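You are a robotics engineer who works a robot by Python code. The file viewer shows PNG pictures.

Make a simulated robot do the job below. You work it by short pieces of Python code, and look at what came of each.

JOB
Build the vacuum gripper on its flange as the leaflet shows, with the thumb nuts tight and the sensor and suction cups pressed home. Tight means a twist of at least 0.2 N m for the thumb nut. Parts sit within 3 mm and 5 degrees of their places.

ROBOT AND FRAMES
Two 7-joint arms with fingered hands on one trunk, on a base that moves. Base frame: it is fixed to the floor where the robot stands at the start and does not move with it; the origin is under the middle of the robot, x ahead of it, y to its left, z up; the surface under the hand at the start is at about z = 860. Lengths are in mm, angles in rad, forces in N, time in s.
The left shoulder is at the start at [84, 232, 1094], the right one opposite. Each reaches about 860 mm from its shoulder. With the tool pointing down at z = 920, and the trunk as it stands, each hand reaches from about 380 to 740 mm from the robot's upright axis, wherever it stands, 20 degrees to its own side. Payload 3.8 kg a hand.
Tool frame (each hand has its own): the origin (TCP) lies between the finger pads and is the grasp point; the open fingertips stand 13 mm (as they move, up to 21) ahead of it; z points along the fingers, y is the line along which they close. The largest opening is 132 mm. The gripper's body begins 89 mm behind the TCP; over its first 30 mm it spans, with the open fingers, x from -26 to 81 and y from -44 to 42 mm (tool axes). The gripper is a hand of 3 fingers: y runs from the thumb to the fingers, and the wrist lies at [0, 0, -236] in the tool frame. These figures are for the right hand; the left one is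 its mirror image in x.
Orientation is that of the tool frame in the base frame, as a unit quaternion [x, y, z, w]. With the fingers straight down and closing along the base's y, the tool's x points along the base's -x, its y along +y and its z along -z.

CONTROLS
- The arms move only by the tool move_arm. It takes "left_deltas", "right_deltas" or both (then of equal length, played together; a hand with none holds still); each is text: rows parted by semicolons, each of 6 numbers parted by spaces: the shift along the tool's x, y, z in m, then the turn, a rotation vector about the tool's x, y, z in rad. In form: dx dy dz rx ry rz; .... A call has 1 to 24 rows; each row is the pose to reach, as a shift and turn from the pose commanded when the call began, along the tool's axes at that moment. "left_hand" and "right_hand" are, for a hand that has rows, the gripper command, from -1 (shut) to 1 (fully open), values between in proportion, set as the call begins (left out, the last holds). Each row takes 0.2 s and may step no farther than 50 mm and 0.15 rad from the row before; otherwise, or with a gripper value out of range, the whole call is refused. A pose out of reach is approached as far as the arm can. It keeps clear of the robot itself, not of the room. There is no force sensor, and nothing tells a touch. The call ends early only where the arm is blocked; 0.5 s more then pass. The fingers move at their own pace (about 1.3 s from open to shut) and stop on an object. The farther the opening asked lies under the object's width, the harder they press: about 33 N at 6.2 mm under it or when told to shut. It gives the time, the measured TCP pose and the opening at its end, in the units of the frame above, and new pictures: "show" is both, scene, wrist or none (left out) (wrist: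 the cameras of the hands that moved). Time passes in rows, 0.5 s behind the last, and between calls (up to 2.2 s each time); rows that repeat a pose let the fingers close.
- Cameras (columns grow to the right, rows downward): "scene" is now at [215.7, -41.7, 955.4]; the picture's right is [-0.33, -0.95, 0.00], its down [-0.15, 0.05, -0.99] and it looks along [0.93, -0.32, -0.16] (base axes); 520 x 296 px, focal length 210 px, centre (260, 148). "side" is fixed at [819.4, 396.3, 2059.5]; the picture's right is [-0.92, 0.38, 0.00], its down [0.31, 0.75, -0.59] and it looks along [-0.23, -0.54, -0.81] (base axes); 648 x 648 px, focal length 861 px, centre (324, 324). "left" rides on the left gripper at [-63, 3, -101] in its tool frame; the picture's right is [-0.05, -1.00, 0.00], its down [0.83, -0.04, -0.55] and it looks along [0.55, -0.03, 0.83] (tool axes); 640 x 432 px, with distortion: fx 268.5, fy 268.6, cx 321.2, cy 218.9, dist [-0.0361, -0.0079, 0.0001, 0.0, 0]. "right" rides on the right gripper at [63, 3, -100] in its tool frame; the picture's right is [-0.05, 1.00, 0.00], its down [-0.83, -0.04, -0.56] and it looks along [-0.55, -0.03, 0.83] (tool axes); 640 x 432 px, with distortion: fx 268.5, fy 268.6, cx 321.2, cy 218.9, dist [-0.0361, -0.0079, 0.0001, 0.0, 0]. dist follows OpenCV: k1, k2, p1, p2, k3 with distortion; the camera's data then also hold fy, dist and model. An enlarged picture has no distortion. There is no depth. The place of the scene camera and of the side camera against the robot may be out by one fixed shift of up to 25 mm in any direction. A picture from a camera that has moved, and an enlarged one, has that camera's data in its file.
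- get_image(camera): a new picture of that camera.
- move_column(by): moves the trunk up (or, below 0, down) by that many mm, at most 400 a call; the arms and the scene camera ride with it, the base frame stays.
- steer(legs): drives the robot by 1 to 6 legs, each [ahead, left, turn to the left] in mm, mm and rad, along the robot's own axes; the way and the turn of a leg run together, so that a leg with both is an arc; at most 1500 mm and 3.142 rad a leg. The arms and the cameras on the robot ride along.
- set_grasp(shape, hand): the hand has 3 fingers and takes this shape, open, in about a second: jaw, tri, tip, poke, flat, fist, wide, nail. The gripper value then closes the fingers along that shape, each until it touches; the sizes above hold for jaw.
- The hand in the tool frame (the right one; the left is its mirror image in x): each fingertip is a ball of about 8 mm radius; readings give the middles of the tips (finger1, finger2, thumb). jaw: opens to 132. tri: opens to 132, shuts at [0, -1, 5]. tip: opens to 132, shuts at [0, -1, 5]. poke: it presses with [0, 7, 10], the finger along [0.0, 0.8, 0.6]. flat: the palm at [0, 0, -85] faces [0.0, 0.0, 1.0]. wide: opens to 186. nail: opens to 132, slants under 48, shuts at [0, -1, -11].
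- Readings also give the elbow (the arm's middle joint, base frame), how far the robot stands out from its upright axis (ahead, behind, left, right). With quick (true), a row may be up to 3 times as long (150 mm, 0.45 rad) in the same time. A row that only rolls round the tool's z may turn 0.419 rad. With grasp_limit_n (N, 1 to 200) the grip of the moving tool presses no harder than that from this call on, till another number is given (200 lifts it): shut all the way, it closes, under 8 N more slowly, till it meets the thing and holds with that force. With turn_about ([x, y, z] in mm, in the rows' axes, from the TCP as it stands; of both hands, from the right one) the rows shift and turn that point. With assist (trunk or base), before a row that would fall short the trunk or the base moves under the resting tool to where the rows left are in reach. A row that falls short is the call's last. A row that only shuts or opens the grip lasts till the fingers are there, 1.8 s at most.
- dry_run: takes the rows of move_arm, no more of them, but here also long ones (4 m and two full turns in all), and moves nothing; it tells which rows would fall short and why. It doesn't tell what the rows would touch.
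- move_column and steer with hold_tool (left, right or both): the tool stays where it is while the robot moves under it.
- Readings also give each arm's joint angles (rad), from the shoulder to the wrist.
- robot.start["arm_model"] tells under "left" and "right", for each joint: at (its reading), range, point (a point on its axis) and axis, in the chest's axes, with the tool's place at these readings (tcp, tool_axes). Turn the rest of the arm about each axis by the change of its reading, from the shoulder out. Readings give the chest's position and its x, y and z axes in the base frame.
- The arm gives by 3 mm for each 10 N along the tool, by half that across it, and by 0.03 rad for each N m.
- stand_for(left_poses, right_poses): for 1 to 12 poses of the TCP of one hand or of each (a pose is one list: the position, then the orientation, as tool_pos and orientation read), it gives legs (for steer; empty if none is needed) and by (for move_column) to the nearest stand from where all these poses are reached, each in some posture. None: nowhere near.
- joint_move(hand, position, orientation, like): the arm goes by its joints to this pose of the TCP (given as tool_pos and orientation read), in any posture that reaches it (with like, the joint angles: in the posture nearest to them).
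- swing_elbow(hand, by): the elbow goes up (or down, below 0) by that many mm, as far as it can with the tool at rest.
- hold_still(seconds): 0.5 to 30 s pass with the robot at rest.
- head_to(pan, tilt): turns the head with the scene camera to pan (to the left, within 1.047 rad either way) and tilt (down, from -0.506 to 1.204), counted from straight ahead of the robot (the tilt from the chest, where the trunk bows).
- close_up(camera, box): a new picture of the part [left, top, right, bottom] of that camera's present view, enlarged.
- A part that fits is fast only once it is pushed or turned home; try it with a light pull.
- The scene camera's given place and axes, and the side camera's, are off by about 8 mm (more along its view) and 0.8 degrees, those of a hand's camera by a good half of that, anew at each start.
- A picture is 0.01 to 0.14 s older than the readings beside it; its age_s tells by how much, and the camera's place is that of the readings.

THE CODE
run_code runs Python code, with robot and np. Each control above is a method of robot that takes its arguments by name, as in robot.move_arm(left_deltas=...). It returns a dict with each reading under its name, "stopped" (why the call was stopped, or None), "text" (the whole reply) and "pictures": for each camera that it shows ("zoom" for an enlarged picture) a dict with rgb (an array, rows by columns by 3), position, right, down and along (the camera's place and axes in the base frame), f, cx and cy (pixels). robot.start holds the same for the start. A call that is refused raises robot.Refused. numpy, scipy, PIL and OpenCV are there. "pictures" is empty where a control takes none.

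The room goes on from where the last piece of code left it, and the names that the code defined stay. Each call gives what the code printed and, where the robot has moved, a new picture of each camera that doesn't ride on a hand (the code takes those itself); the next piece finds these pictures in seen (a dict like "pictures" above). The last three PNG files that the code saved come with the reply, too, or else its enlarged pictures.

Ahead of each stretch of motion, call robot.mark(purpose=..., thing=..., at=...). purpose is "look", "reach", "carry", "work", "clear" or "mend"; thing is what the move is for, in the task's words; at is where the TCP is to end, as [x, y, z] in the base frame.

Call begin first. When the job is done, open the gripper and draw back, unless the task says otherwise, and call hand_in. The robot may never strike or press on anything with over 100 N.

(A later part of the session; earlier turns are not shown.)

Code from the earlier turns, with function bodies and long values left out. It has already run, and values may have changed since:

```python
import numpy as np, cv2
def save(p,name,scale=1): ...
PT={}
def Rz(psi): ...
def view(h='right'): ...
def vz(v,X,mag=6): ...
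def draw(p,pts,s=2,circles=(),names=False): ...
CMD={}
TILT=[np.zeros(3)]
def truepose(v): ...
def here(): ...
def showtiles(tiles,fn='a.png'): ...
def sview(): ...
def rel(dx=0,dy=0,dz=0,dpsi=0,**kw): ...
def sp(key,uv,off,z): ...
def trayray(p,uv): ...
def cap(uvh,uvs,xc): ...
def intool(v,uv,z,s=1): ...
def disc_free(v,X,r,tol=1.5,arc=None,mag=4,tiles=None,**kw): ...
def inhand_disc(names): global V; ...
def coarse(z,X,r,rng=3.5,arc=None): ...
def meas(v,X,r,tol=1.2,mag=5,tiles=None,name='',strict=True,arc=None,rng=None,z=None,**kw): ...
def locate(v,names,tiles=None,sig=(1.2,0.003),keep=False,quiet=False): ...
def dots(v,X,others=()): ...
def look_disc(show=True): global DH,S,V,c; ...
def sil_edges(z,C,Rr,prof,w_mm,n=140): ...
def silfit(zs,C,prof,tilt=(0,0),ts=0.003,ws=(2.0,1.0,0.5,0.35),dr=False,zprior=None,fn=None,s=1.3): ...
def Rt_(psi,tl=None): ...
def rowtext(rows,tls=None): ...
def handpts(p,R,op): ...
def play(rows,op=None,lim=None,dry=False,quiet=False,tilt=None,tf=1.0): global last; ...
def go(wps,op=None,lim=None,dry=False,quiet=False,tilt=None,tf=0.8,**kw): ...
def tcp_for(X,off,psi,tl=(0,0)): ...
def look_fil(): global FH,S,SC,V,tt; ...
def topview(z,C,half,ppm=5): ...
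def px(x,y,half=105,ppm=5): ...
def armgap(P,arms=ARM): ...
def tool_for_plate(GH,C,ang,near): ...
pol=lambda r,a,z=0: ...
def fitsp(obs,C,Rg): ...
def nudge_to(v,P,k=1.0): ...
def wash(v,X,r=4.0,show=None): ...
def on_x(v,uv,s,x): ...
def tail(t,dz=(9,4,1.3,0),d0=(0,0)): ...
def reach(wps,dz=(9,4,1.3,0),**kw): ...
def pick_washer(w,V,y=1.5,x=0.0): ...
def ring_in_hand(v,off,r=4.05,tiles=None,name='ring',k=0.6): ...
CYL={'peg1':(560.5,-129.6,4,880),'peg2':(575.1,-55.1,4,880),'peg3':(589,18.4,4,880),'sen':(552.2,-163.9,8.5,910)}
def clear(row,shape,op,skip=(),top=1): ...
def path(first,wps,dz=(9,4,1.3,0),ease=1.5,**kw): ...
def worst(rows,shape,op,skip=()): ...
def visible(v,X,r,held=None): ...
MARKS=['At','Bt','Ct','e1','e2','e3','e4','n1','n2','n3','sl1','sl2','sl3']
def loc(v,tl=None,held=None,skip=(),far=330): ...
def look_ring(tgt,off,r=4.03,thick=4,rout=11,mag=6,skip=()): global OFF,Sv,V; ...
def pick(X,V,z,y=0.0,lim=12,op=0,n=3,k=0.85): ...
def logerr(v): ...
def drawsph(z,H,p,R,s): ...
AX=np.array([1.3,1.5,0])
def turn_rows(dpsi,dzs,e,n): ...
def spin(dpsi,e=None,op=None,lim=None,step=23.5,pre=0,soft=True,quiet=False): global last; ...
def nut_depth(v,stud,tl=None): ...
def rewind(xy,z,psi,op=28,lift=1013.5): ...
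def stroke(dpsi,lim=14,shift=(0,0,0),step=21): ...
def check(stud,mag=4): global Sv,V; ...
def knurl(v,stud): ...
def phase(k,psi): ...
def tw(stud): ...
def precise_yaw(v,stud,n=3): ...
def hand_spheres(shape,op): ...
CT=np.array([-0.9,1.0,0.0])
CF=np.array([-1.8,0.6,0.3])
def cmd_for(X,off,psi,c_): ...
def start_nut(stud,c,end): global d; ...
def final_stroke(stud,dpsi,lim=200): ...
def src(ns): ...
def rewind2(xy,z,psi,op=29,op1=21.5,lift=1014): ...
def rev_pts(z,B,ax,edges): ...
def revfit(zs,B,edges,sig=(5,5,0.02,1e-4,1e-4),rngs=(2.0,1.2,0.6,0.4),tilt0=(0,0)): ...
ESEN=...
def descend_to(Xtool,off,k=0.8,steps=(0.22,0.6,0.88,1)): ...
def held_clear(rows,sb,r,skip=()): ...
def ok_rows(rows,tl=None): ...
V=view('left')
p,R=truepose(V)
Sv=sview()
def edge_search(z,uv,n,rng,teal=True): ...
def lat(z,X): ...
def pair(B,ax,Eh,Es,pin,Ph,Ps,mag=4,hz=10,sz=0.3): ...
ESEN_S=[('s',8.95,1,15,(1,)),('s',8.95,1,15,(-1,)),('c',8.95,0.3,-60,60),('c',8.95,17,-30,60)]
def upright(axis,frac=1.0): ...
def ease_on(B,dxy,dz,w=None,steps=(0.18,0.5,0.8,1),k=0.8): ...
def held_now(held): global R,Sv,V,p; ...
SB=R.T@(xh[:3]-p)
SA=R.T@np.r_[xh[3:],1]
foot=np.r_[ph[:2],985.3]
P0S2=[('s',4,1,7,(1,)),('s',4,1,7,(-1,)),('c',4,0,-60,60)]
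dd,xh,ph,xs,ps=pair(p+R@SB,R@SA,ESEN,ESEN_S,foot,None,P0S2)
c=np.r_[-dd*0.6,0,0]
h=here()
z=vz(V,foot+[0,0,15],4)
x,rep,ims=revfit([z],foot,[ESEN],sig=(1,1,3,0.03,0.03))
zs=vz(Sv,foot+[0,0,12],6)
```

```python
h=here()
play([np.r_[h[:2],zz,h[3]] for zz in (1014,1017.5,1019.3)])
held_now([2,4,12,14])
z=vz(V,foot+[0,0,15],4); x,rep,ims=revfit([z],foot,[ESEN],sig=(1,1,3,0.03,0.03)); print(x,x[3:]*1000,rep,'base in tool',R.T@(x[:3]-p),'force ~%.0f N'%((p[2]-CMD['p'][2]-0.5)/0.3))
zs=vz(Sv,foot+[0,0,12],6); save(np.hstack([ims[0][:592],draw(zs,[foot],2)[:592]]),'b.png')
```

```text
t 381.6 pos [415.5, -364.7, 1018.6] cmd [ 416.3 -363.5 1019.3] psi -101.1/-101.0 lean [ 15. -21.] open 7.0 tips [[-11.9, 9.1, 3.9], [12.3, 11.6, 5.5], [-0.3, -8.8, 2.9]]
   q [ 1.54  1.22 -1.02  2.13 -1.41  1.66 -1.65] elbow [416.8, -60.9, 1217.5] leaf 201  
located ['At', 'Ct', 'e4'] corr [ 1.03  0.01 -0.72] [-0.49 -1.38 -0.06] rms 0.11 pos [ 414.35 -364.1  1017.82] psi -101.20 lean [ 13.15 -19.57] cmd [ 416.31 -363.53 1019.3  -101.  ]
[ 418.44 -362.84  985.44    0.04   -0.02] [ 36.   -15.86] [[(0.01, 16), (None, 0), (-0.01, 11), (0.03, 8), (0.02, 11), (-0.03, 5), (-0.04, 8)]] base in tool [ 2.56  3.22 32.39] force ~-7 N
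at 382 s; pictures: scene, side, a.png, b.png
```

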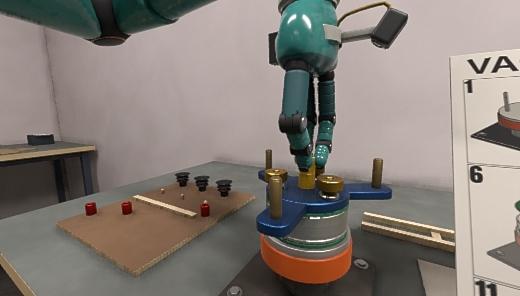

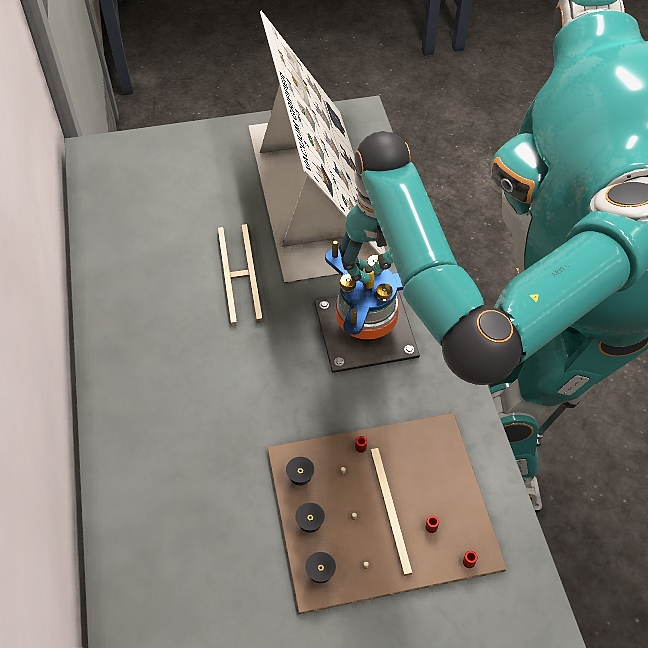

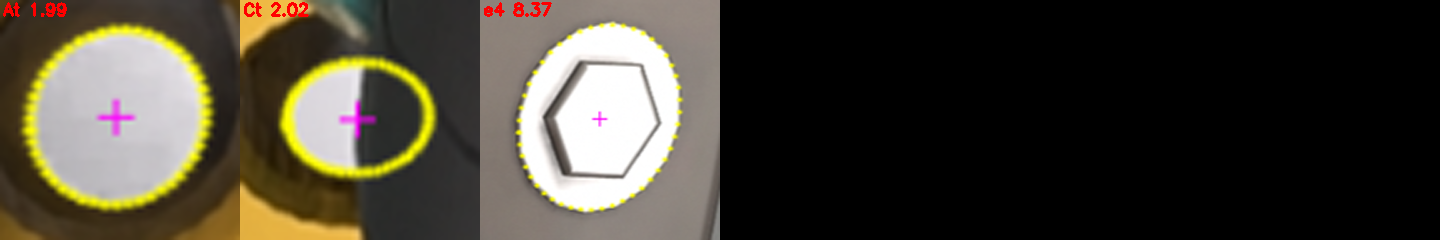

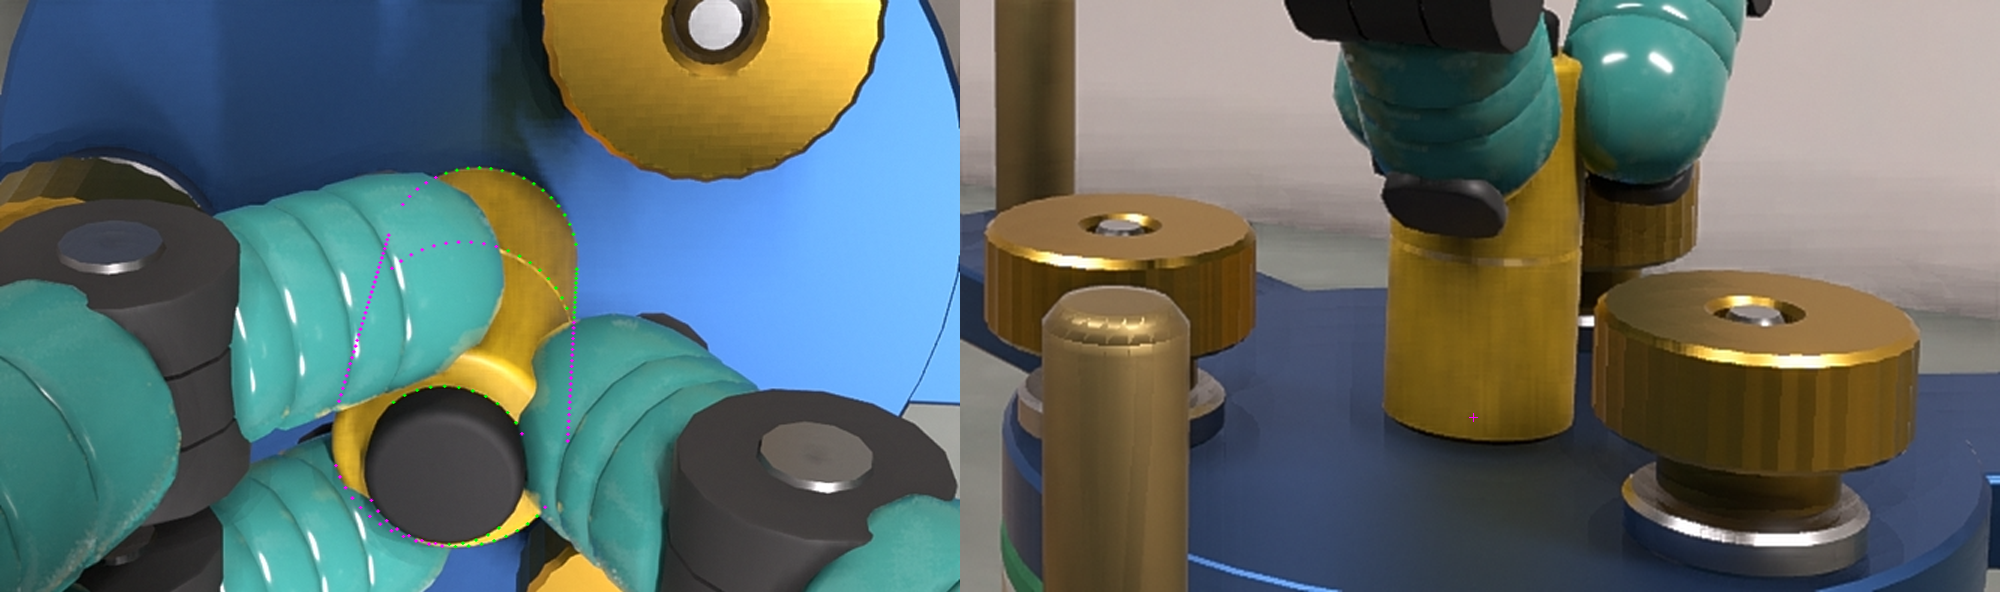

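```python
robot.mark(purpose='clear',thing='sensor',at=[416.,-363.,1045.])
h=here()
play([h,h+[0,0,3,0],h+[0,0,14,0],h+[0,0,24,0]],op=25,tilt=(0,0))
held_now(None)
z=vz(V,foot+[0,0,18],5); zs=vz(Sv,foot+[0,0,20],6)
x,rep,ims=revfit([z],foot,[ESEN],sig=(1,1,3,0.03,0.03)); print(x,x[3:]*1000,rep)
ESEN_S2=[('s',8.95,1,34,(1,)),('s',8.95,1,34,(-1,)),('c',8.95,0.3,-60,60),('c',8.95,17,-60,60)]
xs,rep,im2=revfit([zs],foot,[ESEN_S2],sig=(1,1,3,0.03,0.03),rngs=(2,1.2,0.6,0.5)); print(xs,xs[3:]*1000,rep)
save(np.hstack([ims[0][:592],draw(zs,[],2)[:592]]),'b.png')
```

```text
t 383.0 pos [414.3, -364.0, 1046.1] cmd [ 416.3 -363.5 1043.3] psi -101.0/-101.0 lean [-3.  0.] open 25.7 tips [[-11.8, 19.9, 4.5], [11.8, 21.1, 4.7], [0.7, -20.8, 4.4]]
   q [ 1.59  1.2  -1.    2.08 -1.34  1.72 -1.66] elbow [417.6, -68.0, 1231.7] leaf 214  
located ['At', 'Ct', 'e4'] corr [ 0.53  0.59 -0.63] [-0.94 -0.57 -0.1 ] rms 0.12 pos [ 413.84 -364.3  1044.3 ] psi -101.23 lean [-0.87  1.69] cmd [ 416.31 -363.53 1043.3  -101.  ]
[ 418.37 -362.91  985.73   -0.     -0.  ] [-1.31 -1.91] [[(0.02, 21), (0.02, 32), (-0.01, 32), (0.01, 21), (0.02, 12), (-0.04, 12), (-0.04, 18)]]
[ 417.97 -363.34  985.92   -0.01    0.  ] [-10.13   1.65] [[(0.02, 34), (-0.01, 34), (-0.02, 18), (0.02, 16)]]
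at 383 s; pictures: scene, side, a.png, b.png
```

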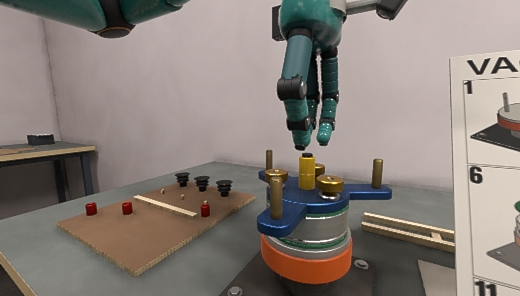

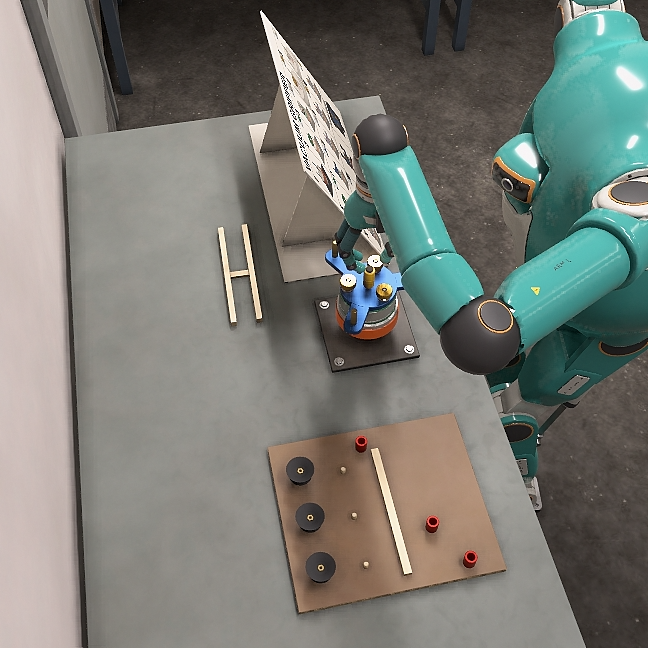

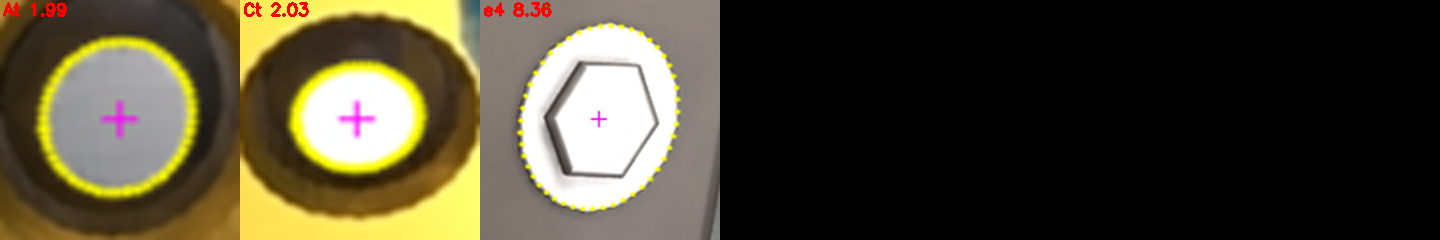

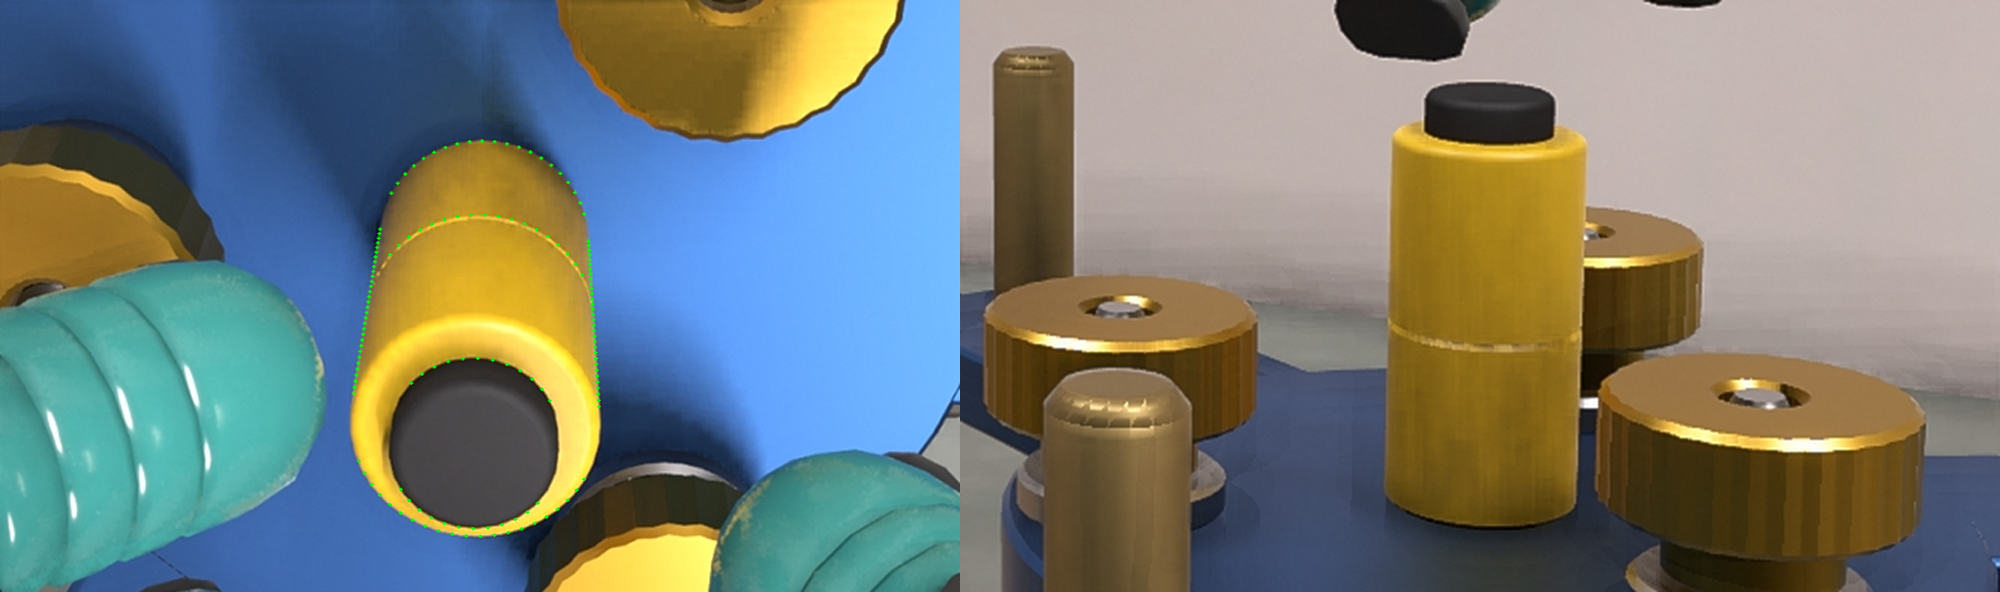

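```python
CYL['P0']=(418.35,-362.9,9,1025.6)
tl=[]
for n in ('Pa','Pb','Pc'):
    if visible(V,PT[n],3.25,None):
        m=meas(V,PT[n],3.25,strict=False,tiles=tl,name=n,rng=2.5)
        if m: print(n,m['C'],m['r'],m['res'],PT[n])
showtiles(tl); save(draw(V,['Pa','Pb','Pc']),'b.png')
OSL=np.array([1.3,4.2,-1.2])
for ps in range(-130,11,10):
    q=np.r_[PT['sl1']-Rz(ps)@(OSL-AX),ps]; print(ps,clear(q,'jaw',25,skip=('sl1',),top=1),end='; ')
for s,rg in (('sl2',range(-100,131,20)),('sl3',range(-100,131,20))):
    print('\n',s)
    for ps in rg:
        q=np.r_[PT[s]-Rz(ps)@(OSL-AX),ps]; print(ps,clear(q,'jaw',25,skip=(s,),top=1),end='; ')
```

```text
Pa [ 339.86 -347.23 1017.6 ] 3.2533062651446665 0.025415212064163084 [ 339.11 -347.66 1017.6 ]
Pb [ 444.32 -438.02 1017.6 ] 3.435846587573248 0.05203462193531405 [ 444.06 -438.13 1017.6 ]
Pc [ 470.64 -302.15 1017.6 ] 3.4739374279526616 0.062483960764854185 [ 469.93 -302.01 1017.6 ]
-130 [(2.6, 'strip0')]; -120 [(2.6, 'strip0')]; -110 [(2.6, 'strip0')]; -100 [(3.3, 'strip0')]; -90 [(5.0, 'strip0')]; -80 [(7.4, 'strip0')]; -70 [(10.1, 'strip0')]; -60 [(12.9, 'strip0')]; -50 [(10.4, 'strip3')]; -40 [(7.2, 'strip3')]; -30 [(4.5, 'strip3')]; -20 [(2.7, 'strip3')]; -10 [(2.1, 'strip2')]; 0 [(2.1, 'strip1')]; 10 [(2.1, 'strip0')]; 
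 sl2
-100 [(16.3, 'strip31')]; -80 [(15.6, 'strip34')]; -60 [(16.9, 'strip36')]; -40 [(20.6, 'strip38')]; -20 [(20.6, 'sl3')]; 0 [(15.9, 'sl3')]; 20 [(19.9, 'sl3')]; 40 [(16.7, 'sl3')]; 60 [(18.3, 'strip32')]; 80 [(16.8, 'strip33')]; 100 [(17.8, 'strip35')]; 120 [(21.3, 'strip37')]; 
 sl3
-100 [(32.8, 'sl2')]; -80 [(42.6, 'strip49')]; -60 [(47.3, 'strip49')]; -40 [(47.1, 'sl2')]; -20 [(36.5, 'sl2')]; 0 [(27.9, 'sl2')]; 20 [(23.8, 'sl2')]; 40 [(26.0, 'sl2')]; 60 [(33.4, 'sl2')]; 80 [(43.6, 'sl2')]; 100 [(48.7, 'sl2')]; 120 [(40.8, 'sl2')];
at 383 s; pictures: a.png, b.png
```

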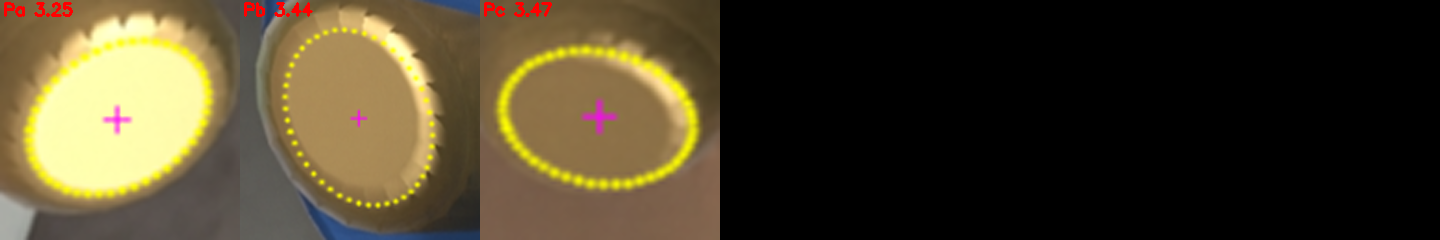

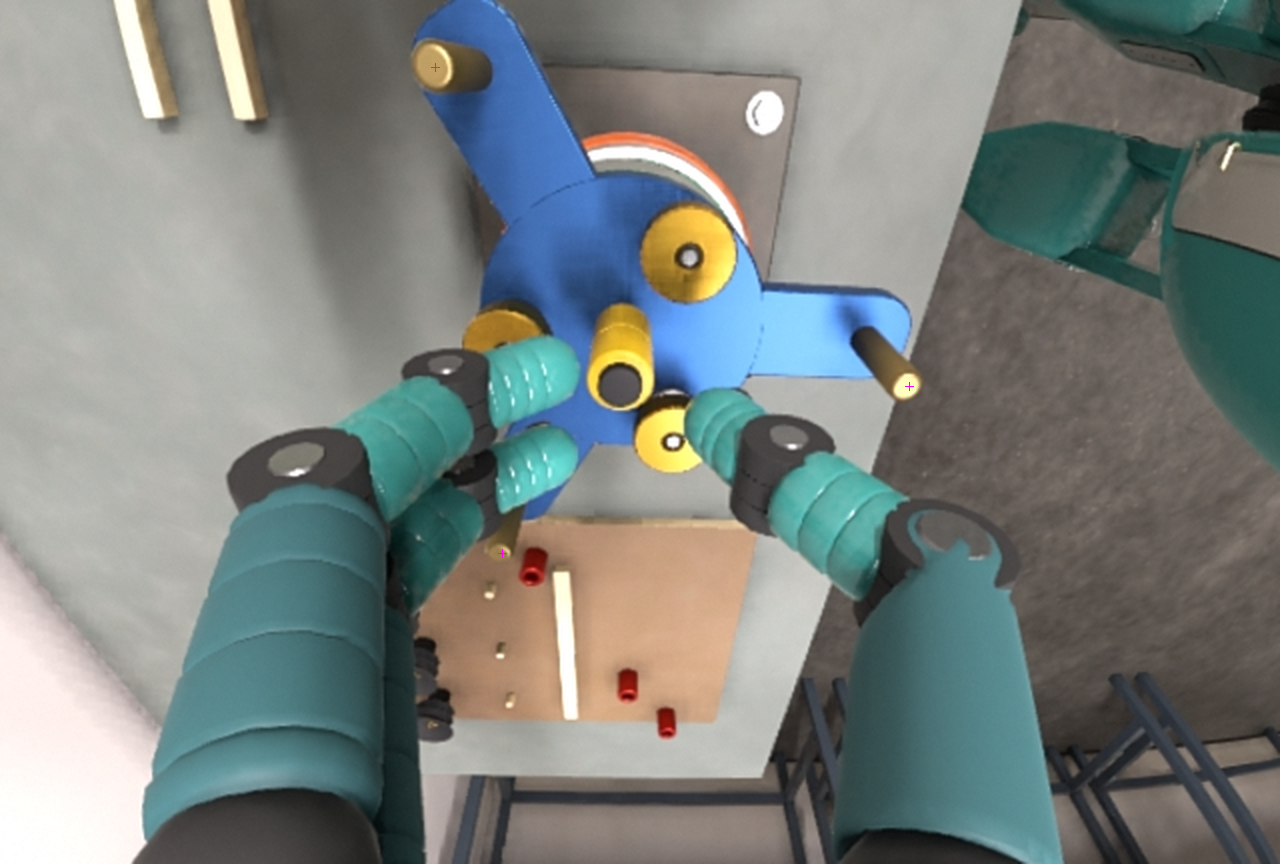

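```python
PT['Pa'][:2]=[339.85,-347.3]; PT['Pb'][:2]=[444.5,-438.2]; PT['Pc'][:2]=[470.7,-302.3]
for n in ('Pa','Pb','Pc'): CYL[n]=(PT[n][0],PT[n][1],5,1017.6)
def reach(name,off,psi,wps,op,first=(),hover=12,mincl=5,thing='',skip=()):
    t=cmd_for(PT[name],off,psi,CT)
    rows=path(list(first),list(wps)+[t+[0,0,hover,0]],dz=(3,0),w=8.3,ease=1.2)
    a=worst(rows,'jaw',op,skip=(name,)+tuple(skip)); print(a); print(rows.round(0).tolist())
    assert ok_rows(rows,np.zeros(3)) and a[0]>mincl
    robot.mark(purpose='reach',thing=thing,at=[float(v) for v in t[:3].round()])
    play(rows,op=op,tilt=(0,0))
reach('sl1',OSL,-62,[np.r_[445,-310,1056,-90],np.r_[505,-188,985,-69]],25,thing='sleeve')
V=view('left'); tl=[]; loc(V,tl,skip=('sl1',)); p,R=truepose(V); showtiles(tl)
ESL=[('c',8.95,0.5,-70,70),('s',8.95,2,20,(1,)),('s',8.95,2,20,(-1,)),('c',8.9,21.2,110,250),('c',6.05,21.7,0,355)]
z=vz(V,PT['sl1']-[0,0,10],6); x,rep,ims=revfit([z],np.r_[PT['sl1'][:2],870.3],[ESL]); print(x,rep); save(ims[0],'b.png')
print('top in tool',R.T@(x[:3]+[0,0,21.7]-p))
```

```text
(21.1, 'strip0')
[[423.0, -351.0, 1049.0, -98.0], [441.0, -318.0, 1056.0, -92.0], [458.0, -284.0, 1051.0, -85.0], [474.0, -253.0, 1037.0, -80.0], [488.0, -223.0, 1018.0, -75.0], [501.0, -196.0, 995.0, -71.0], [511.0, -175.0, 965.0, -66.0], [517.0, -161.0, 930.0, -63.0], [518.0, -157.0, 915.0, -62.0], [518.0, -157.0, 906.0, -62.0], [518.0, -157.0, 903.0, -62.0]]
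11 rows: every row is in reach | leaf 76
t 385.5 pos [516.0, -157.6, 904.1] cmd [ 517.9 -157.4  902.8] psi -62.2/-62.0 lean [-1.  3.] open 26.9 tips [[-11.8, 19.9, 4.5], [11.8, 21.1, 4.7], [0.3, -22.2, 3.8]]
   q [ 1.15  1.64 -1.16  1.92 -1.5   1.29 -1.68] elbow [330.1, 60.2, 1220.6] leaf 347  
located ['sl2'] corr [0.99 0.49 0.31] [ 0.34  0.01 -1.11] rms 0.07 pos [ 516.19 -158.78  902.9 ] psi -62.35 lean [-2.76  2.7 ] cmd [ 517.87 -157.38  902.8   -62.  ]
[ 518.97 -155.16  870.3    -0.      0.  ] [[(0.03, 21), (0.03, 19), (0.0, 19), (-0.0, 20), (0.01, 36)]]
top in tool [ 1.87  4.15 10.9 ]
at 386 s; pictures: scene, side, a.png, b.png
```

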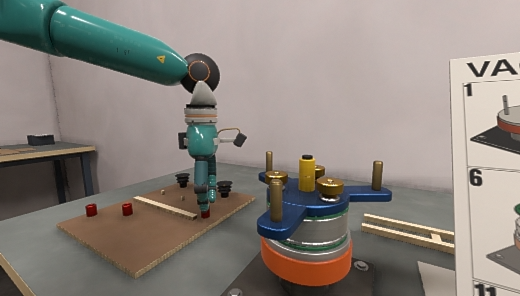

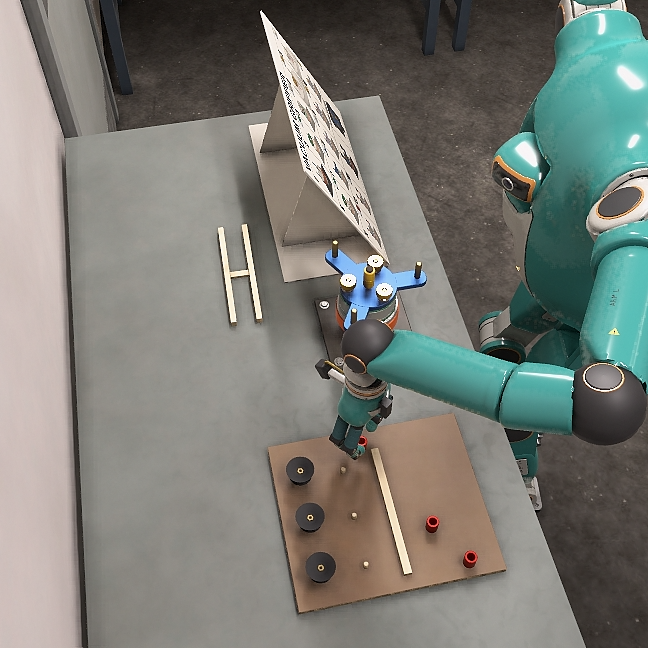

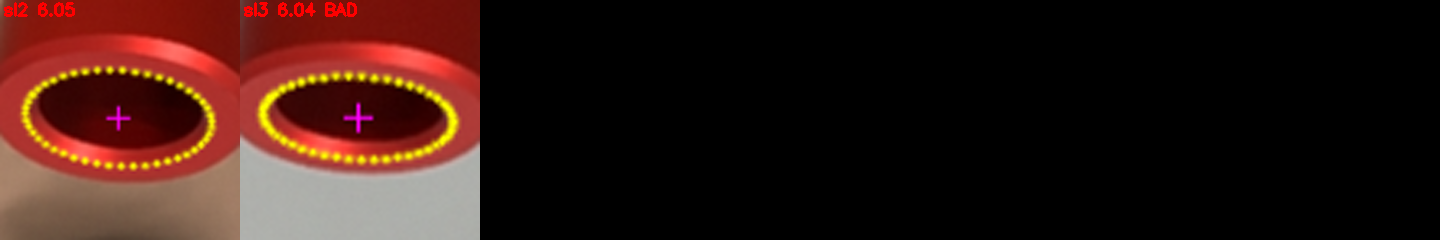

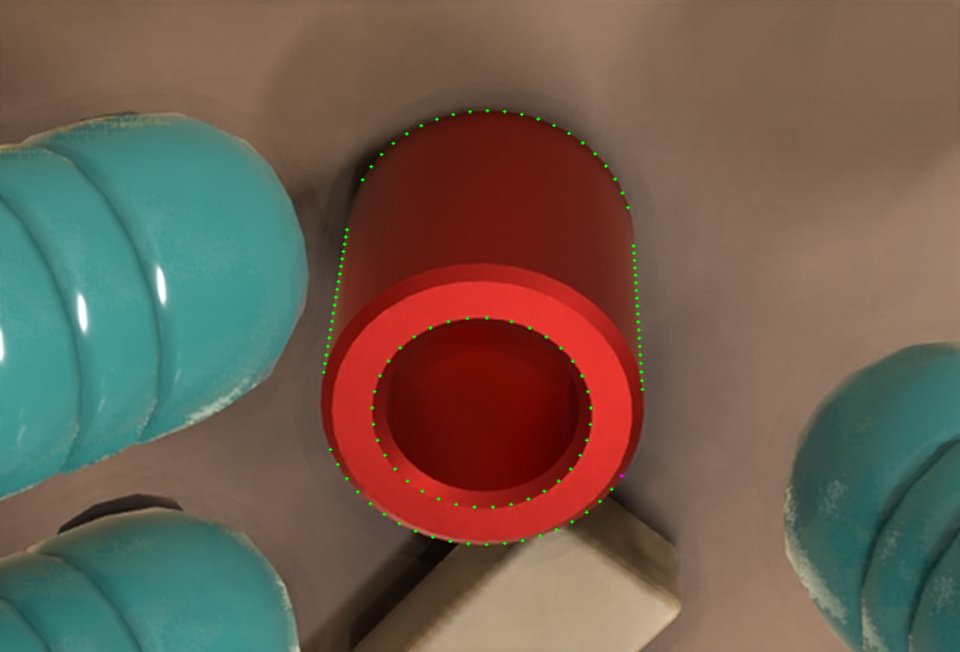

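```python
def take(x,H,off,E,lim=10,rad=12,mag=5,n=3):
    global V,p,R,SB,SA
    descend_to(R.T@(x[:3]+[0,0,H]-p),off,k=0.6)
    play([here()]*n,op=0,lim=lim)
    V=view('left'); tl=[]; loc(V,tl,held=[1.3,4,8,rad]); p,R=truepose(V)
    z=vz(V,x[:3]+[0,0,H/2],mag)
    y,rep,ims=revfit([z],x[:3],[E],sig=(5,5,0.3,0.05,0.05)); print(y,y[3:]*1000,rep); save(ims[0],'b.png')
    SB=R.T@(y[:3]-p); SA=R.T@np.r_[y[3:],1]; print('top in tool',SB+H*SA,'base in tool',SB)
MARKS.remove('sl1'); CYL.pop('sl1')
take(x,21.7,[1.8,4.2,-1.5],ESL)
```

```text
t 388.2 pos [516.8, -158.5, 892.1] cmd [ 517.8 -157.4  890.4] psi -62.2/-62.0 lean [-1.  3.] open 9.6 tips [[-12.1, 11.6, 5.2], [11.8, 13.3, 5.5], [-0.3, -13.1, 3.3]]
   q [ 1.13  1.63 -1.16  1.91 -1.52  1.27 -1.68] elbow [333.7, 58.5, 1217.8] leaf 346  
located ['sl2', 'sl3'] corr [ 0.22 -0.69 -0.93] [0.27 0.23 0.15] rms 0.19 pos [ 516.58 -158.92  890.4 ] psi -62.28 lean [-3.47  2.98] cmd [ 517.82 -157.36  890.4   -62.  ]
[ 518.21 -156.36  870.4     0.04    0.03] [40.36 31.71] [[(0.0, 15), (0.0, 4), (-0.06, 6), (0.02, 11), (0.04, 34)]]
top in tool [ 1.71  3.73 -1.7 ] base in tool [ 1.42  2.67 20.  ]
at 388 s; pictures: scene, side, b.png
```

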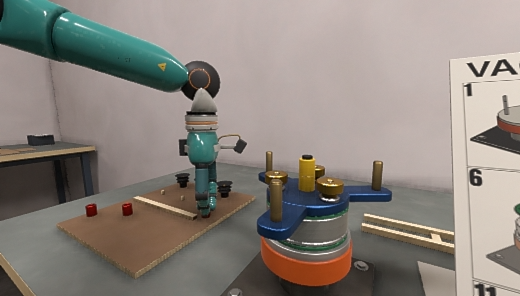

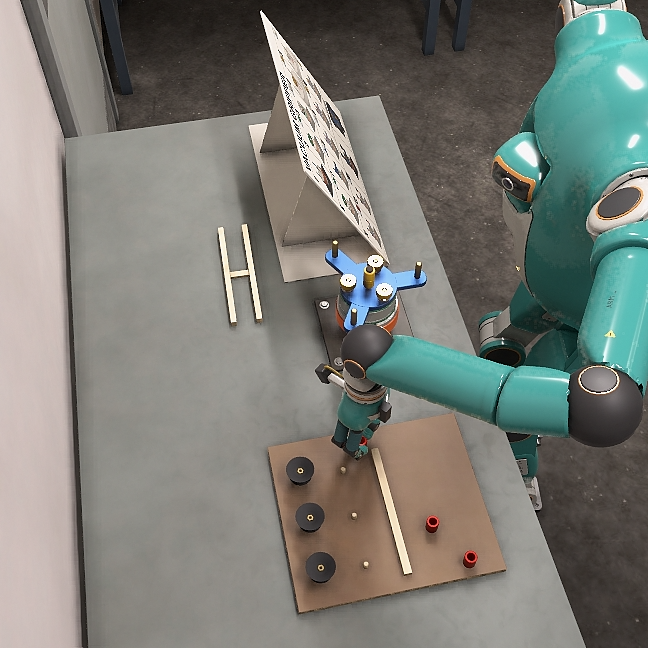

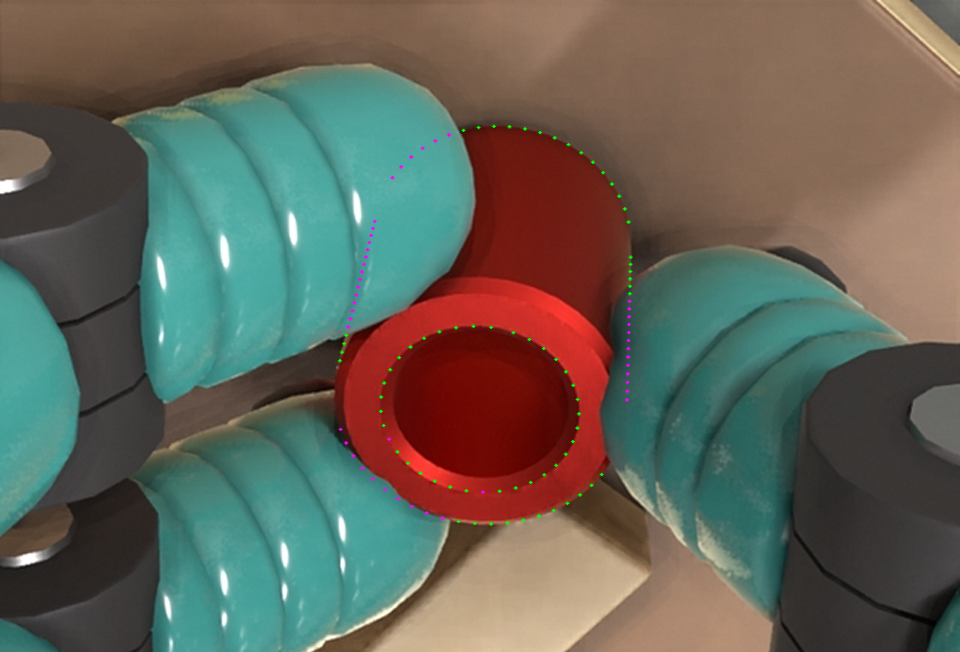

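```python
def carry(pin,psi,wps,r,gap=4,thing='',mincl=6,op=10,top=None):
    w=upright(Rz(psi)@SA*(1 if (Rz(psi)@SA)[2]>0 else -1)); X=PT[pin]+[0,0,gap]
    t=np.r_[X-Rt_(psi,w)@(SB-AX)-CF,psi]; h=here()
    rows=path([h+[0,0,3,0],h+[0,0,12,0]],list(wps)+[t],dz=(4,1.3,0),w=8.1,ease=1.2)
    a,b=worst(rows,'jaw',op,skip=(pin,)),held_clear(rows[1:],SB,r,skip=(pin,)); print('tilt',(w*1000).round(0),a,b,held_clear(rows[1:-3],SB,r)); print(rows.round(0).tolist())
    assert ok_rows(rows,w) and min(a[0],b[0])>mincl
    robot.mark(purpose='carry',thing=thing,at=[float(v) for v in t[:3].round()])
    play(rows,tilt=w[:2],tf=0.8)
ESL_S=[('s',8.95,1,7,(1,)),('s',8.95,1,7,(-1,)),('c',8.95,0.5,-60,60)]
PINH=[('c',5,0,-75,75),('s',5,1,14,(1,)),('s',5,1,14,(-1,))]; PINS=[('s',5,21,29,(1,)),('s',5,21,29,(-1,))]
carry('Pc',-92,[np.r_[514,-170,965,-68],np.r_[490,-245,1055,-82],np.r_[476,-290,1066,-89]],9,thing='sleeve',mincl=1.5)
held_now([1.5,4,8,13]); foot=np.r_[PT['Pc'][:2],985.3]
dd,xh,ph,xs,ps=pair(p+R@SB,R@SA,ESL,ESL_S,foot,PINH,PINS,hz=0)
```

```text
tilt [ 12. -49.   0.] (14.0, 'strip0') (12.1, 'strip0') (12.1, 'strip0')
[[518.0, -157.0, 893.0, -62.0], [518.0, -157.0, 902.0, -62.0], [518.0, -158.0, 918.0, -63.0], [515.0, -167.0, 954.0, -67.0], [511.0, -181.0, 988.0, -71.0], [504.0, -201.0, 1018.0, -75.0], [496.0, -227.0, 1044.0, -79.0], [486.0, -259.0, 1060.0, -84.0], [475.0, -293.0, 1065.0, -90.0], [470.0, -303.0, 1054.0, -92.0], [470.0, -303.0, 1045.0, -92.0], [470.0, -303.0, 1043.0, -92.0], [470.0, -303.0, 1041.0, -92.0]]
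13 rows: every row is in reach | leaf 115
t 391.2 pos [469.6, -304.2, 1042.8] cmd [ 470.3 -303.2 1041.2] psi -92.1/-92.0 lean [47. 12.] open 9.2 tips [[-12.1, 11.6, 5.2], [12.2, 12.2, 4.7], [-0.3, -13.1, 3.3]]
   q [ 1.52  1.37 -1.    2.03 -1.4   1.7  -1.74] elbow [393.6, -15.7, 1232.4] leaf 247  
located ['Bt', 'Ct', 'e2'] corr [ 0.08 -0.11 -0.29] [-1.14 -0.54  0.29] rms 0.11 pos [ 468.61 -304.14 1040.98] psi -92.21 lean [47.89 14.19] cmd [ 470.35 -303.21 1041.22  -92.  ]
hand: part [ 472.14 -302.85 1021.16] tilt [2. 9.] pin [ 471.   -302.53] diff [ 1.15 -0.32] | scene lateral 0.68 (hand says 0.63), tilt lateral -7 (hand -8), base over foot 35.68
   res [[(0.0, 14), (-0.04, 3), (0.02, 5), (-0.02, 11), (0.03, 35)]] [[(-0.0, 13), (-0.07, 13), (0.05, 14)]] [[(-0.01, 7), (-0.01, 6), (0.0, 18)]] [[(0.0, 9), (0.0, 9)]]
   combined offset [ 1.14 -0.36]
at 391 s; pictures: scene, side, a.png, b.png
```

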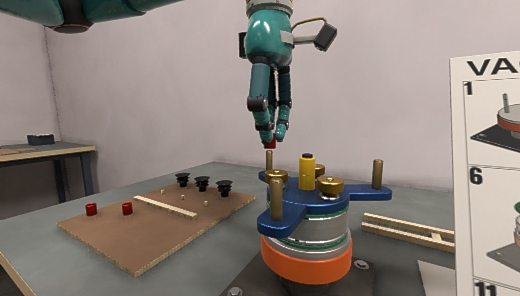

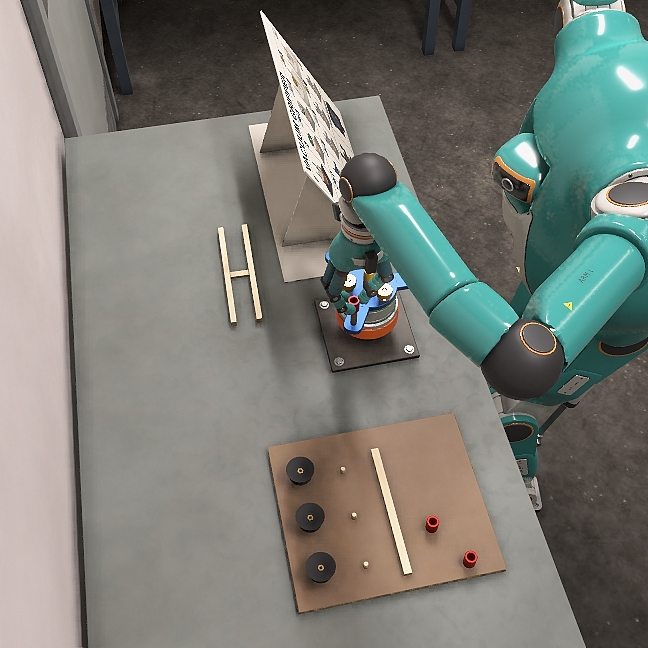

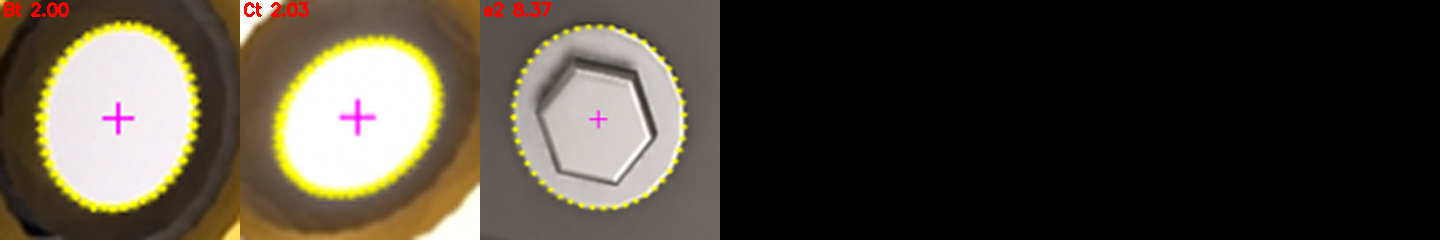

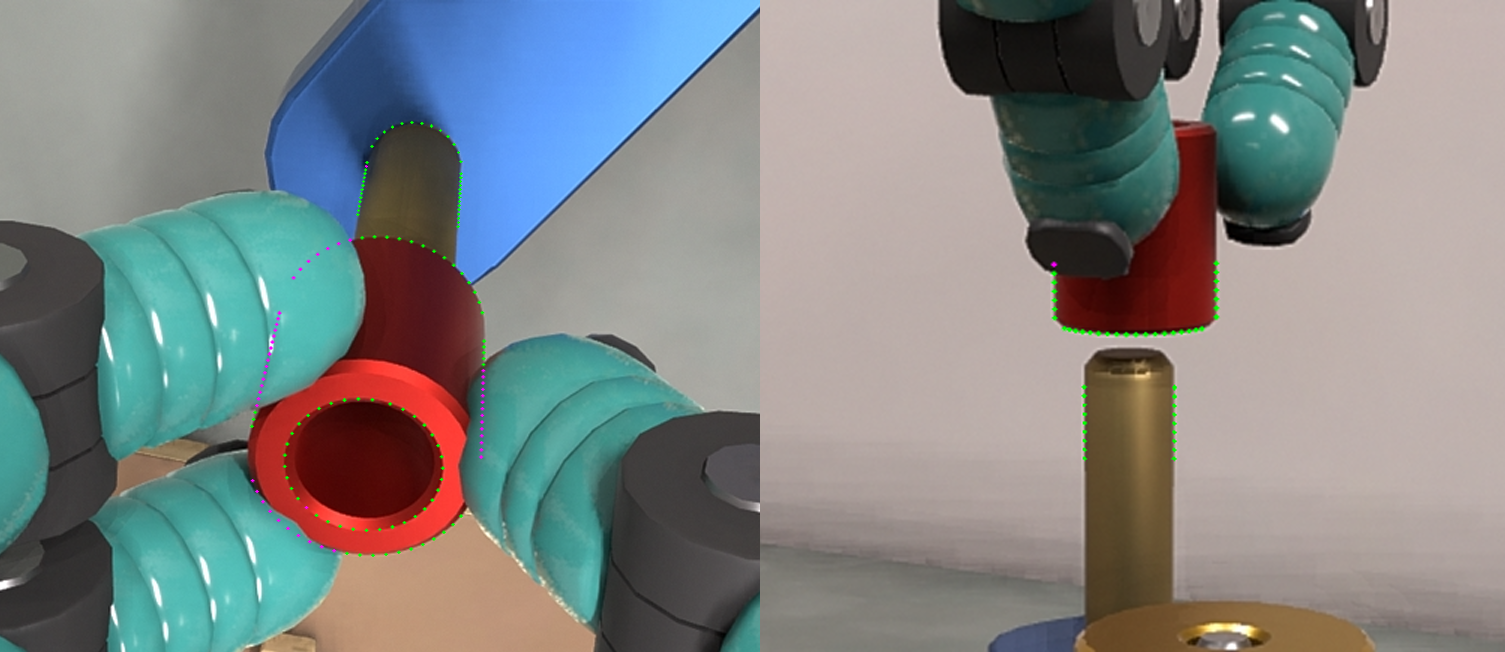

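```python
def slide_on(pin,E,H,seat,gap_in=8,mag=4):
    """start the held part on the pin, see that it slid on, lower it to its seat"""
    global SB,SA,x
    SB=R.T@(xh[:3]-p); SA=R.T@np.r_[xh[3:],1]; PT[pin][:2]=ph[:2]; z0=xh[2]
    w=upright(np.r_[xh[3:],1]); w=w if np.linalg.norm(w)>0.012 else None
    ease_on(xh[:3],dd,-gap_in,w,k=0.85)
    held_now([1.5,4,8,13]); z=vz(V,p+R@SB+[0,0,H/2],mag)
    x,rep,ims=revfit([z],p+R@SB,[E],sig=(3,3,0.5,0.05,0.05),tilt0=(R@SA)[:2]); sb=R.T@(x[:3]-p); print('base',x[:3],'tilt',(x[3:]*1000).round(0),'off pin',x[:2]-PT[pin][:2],'moved in hand',sb-SB); save(ims[0],'b.png')
    assert x[2]<z0-gap_in+2.0 and np.linalg.norm(sb-SB)<1.2,'did not slide on'
    dz=seat-x[2]; h=here(); c=np.r_[-(x[:2]-PT[pin][:2])*0.4,0,0]; n=max(3,int(abs(dz)/6+2)); s=np.sin(np.linspace(0,1,n+1)[1:]*np.pi-np.pi/2)/2+0.5
    play([h+c+[0,0,dz*a,0] for a in s])
    held_now([1.5,4,8,13]); z=vz(V,p+R@SB+[0,0,H/2],mag)
    x,rep,ims=revfit([z],p+R@SB,[E],sig=(3,3,0.7,0.05,0.05),tilt0=(R@SA)[:2]); sb=R.T@(x[:3]-p); print('base',x[:3],'tilt',(x[3:]*1000).round(0),'off pin',x[:2]-PT[pin][:2],'moved in hand',sb-SB,'hand over cmd %.1f'%(p[2]-CMD['p'][2]))
    zs=vz(Sv,x[:3]+[0,0,H/2],6); save(np.hstack([ims[0][:592],draw(zs,[],2)[:592]]),'b.png')
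slide_on('Pc',ESL,21.7,985.2)
```

```text
t 392.5 pos [467.7, -303.2, 1035.0] cmd [ 469.4 -302.9 1033.2] psi -92.1/-92.0 lean [47. 12.] open 8.3 tips [[-11.9, 8.2, 4.0], [11.8, 10.1, 4.1], [0.8, -11.6, 2.3]]
   q [ 1.51  1.37 -1.01  2.04 -1.41  1.69 -1.73] elbow [394.2, -16.8, 1232.4] leaf 243  
located ['Bt', 'Ct', 'e2'] corr [-0.32 -0.31 -0.51] [-0.04 -2.43  0.85] rms 0.21 pos [ 467.25 -304.26 1034.07] psi -92.21 lean [47.85 14.04] cmd [ 469.37 -302.91 1033.22  -92.  ]
base [ 470.62 -302.3  1014.54] tilt [ 41. -14.] off pin [-0.38  0.24] moved in hand [ 0.68 -0.18 -0.29]
t 394.1 pos [464.3, -303.8, 1007.4] cmd [ 469.5 -303.  1003.9] psi -92.0/-92.0 lean [47. 15.] open 6.1 tips [[-12.7, 3.5, 2.0], [11.5, 4.3, 1.6], [0.2, -6.8, 1.7]]
   q [ 1.46  1.37 -1.03  2.07 -1.45  1.64 -1.72] elbow [392.2, -16.2, 1221.5] leaf 229  
located ['Bt', 'Ct', 'e2'] corr [ 0.26 -0.28  1.63] [-0.31 -1.81 -0.32] rms 0.16 pos [ 464.   -303.12 1007.28] psi -92.15 lean [45.38 14.95] cmd [ 469.53 -303.   1003.88  -92.  ]
base [ 467.77 -299.62  987.52] tilt [-2. 16.] off pin [-3.23  2.91] moved in hand [ 2.2   0.21 -0.02] hand over cmd 3.4
at 394 s; pictures: scene, side, a.png, b.png
```

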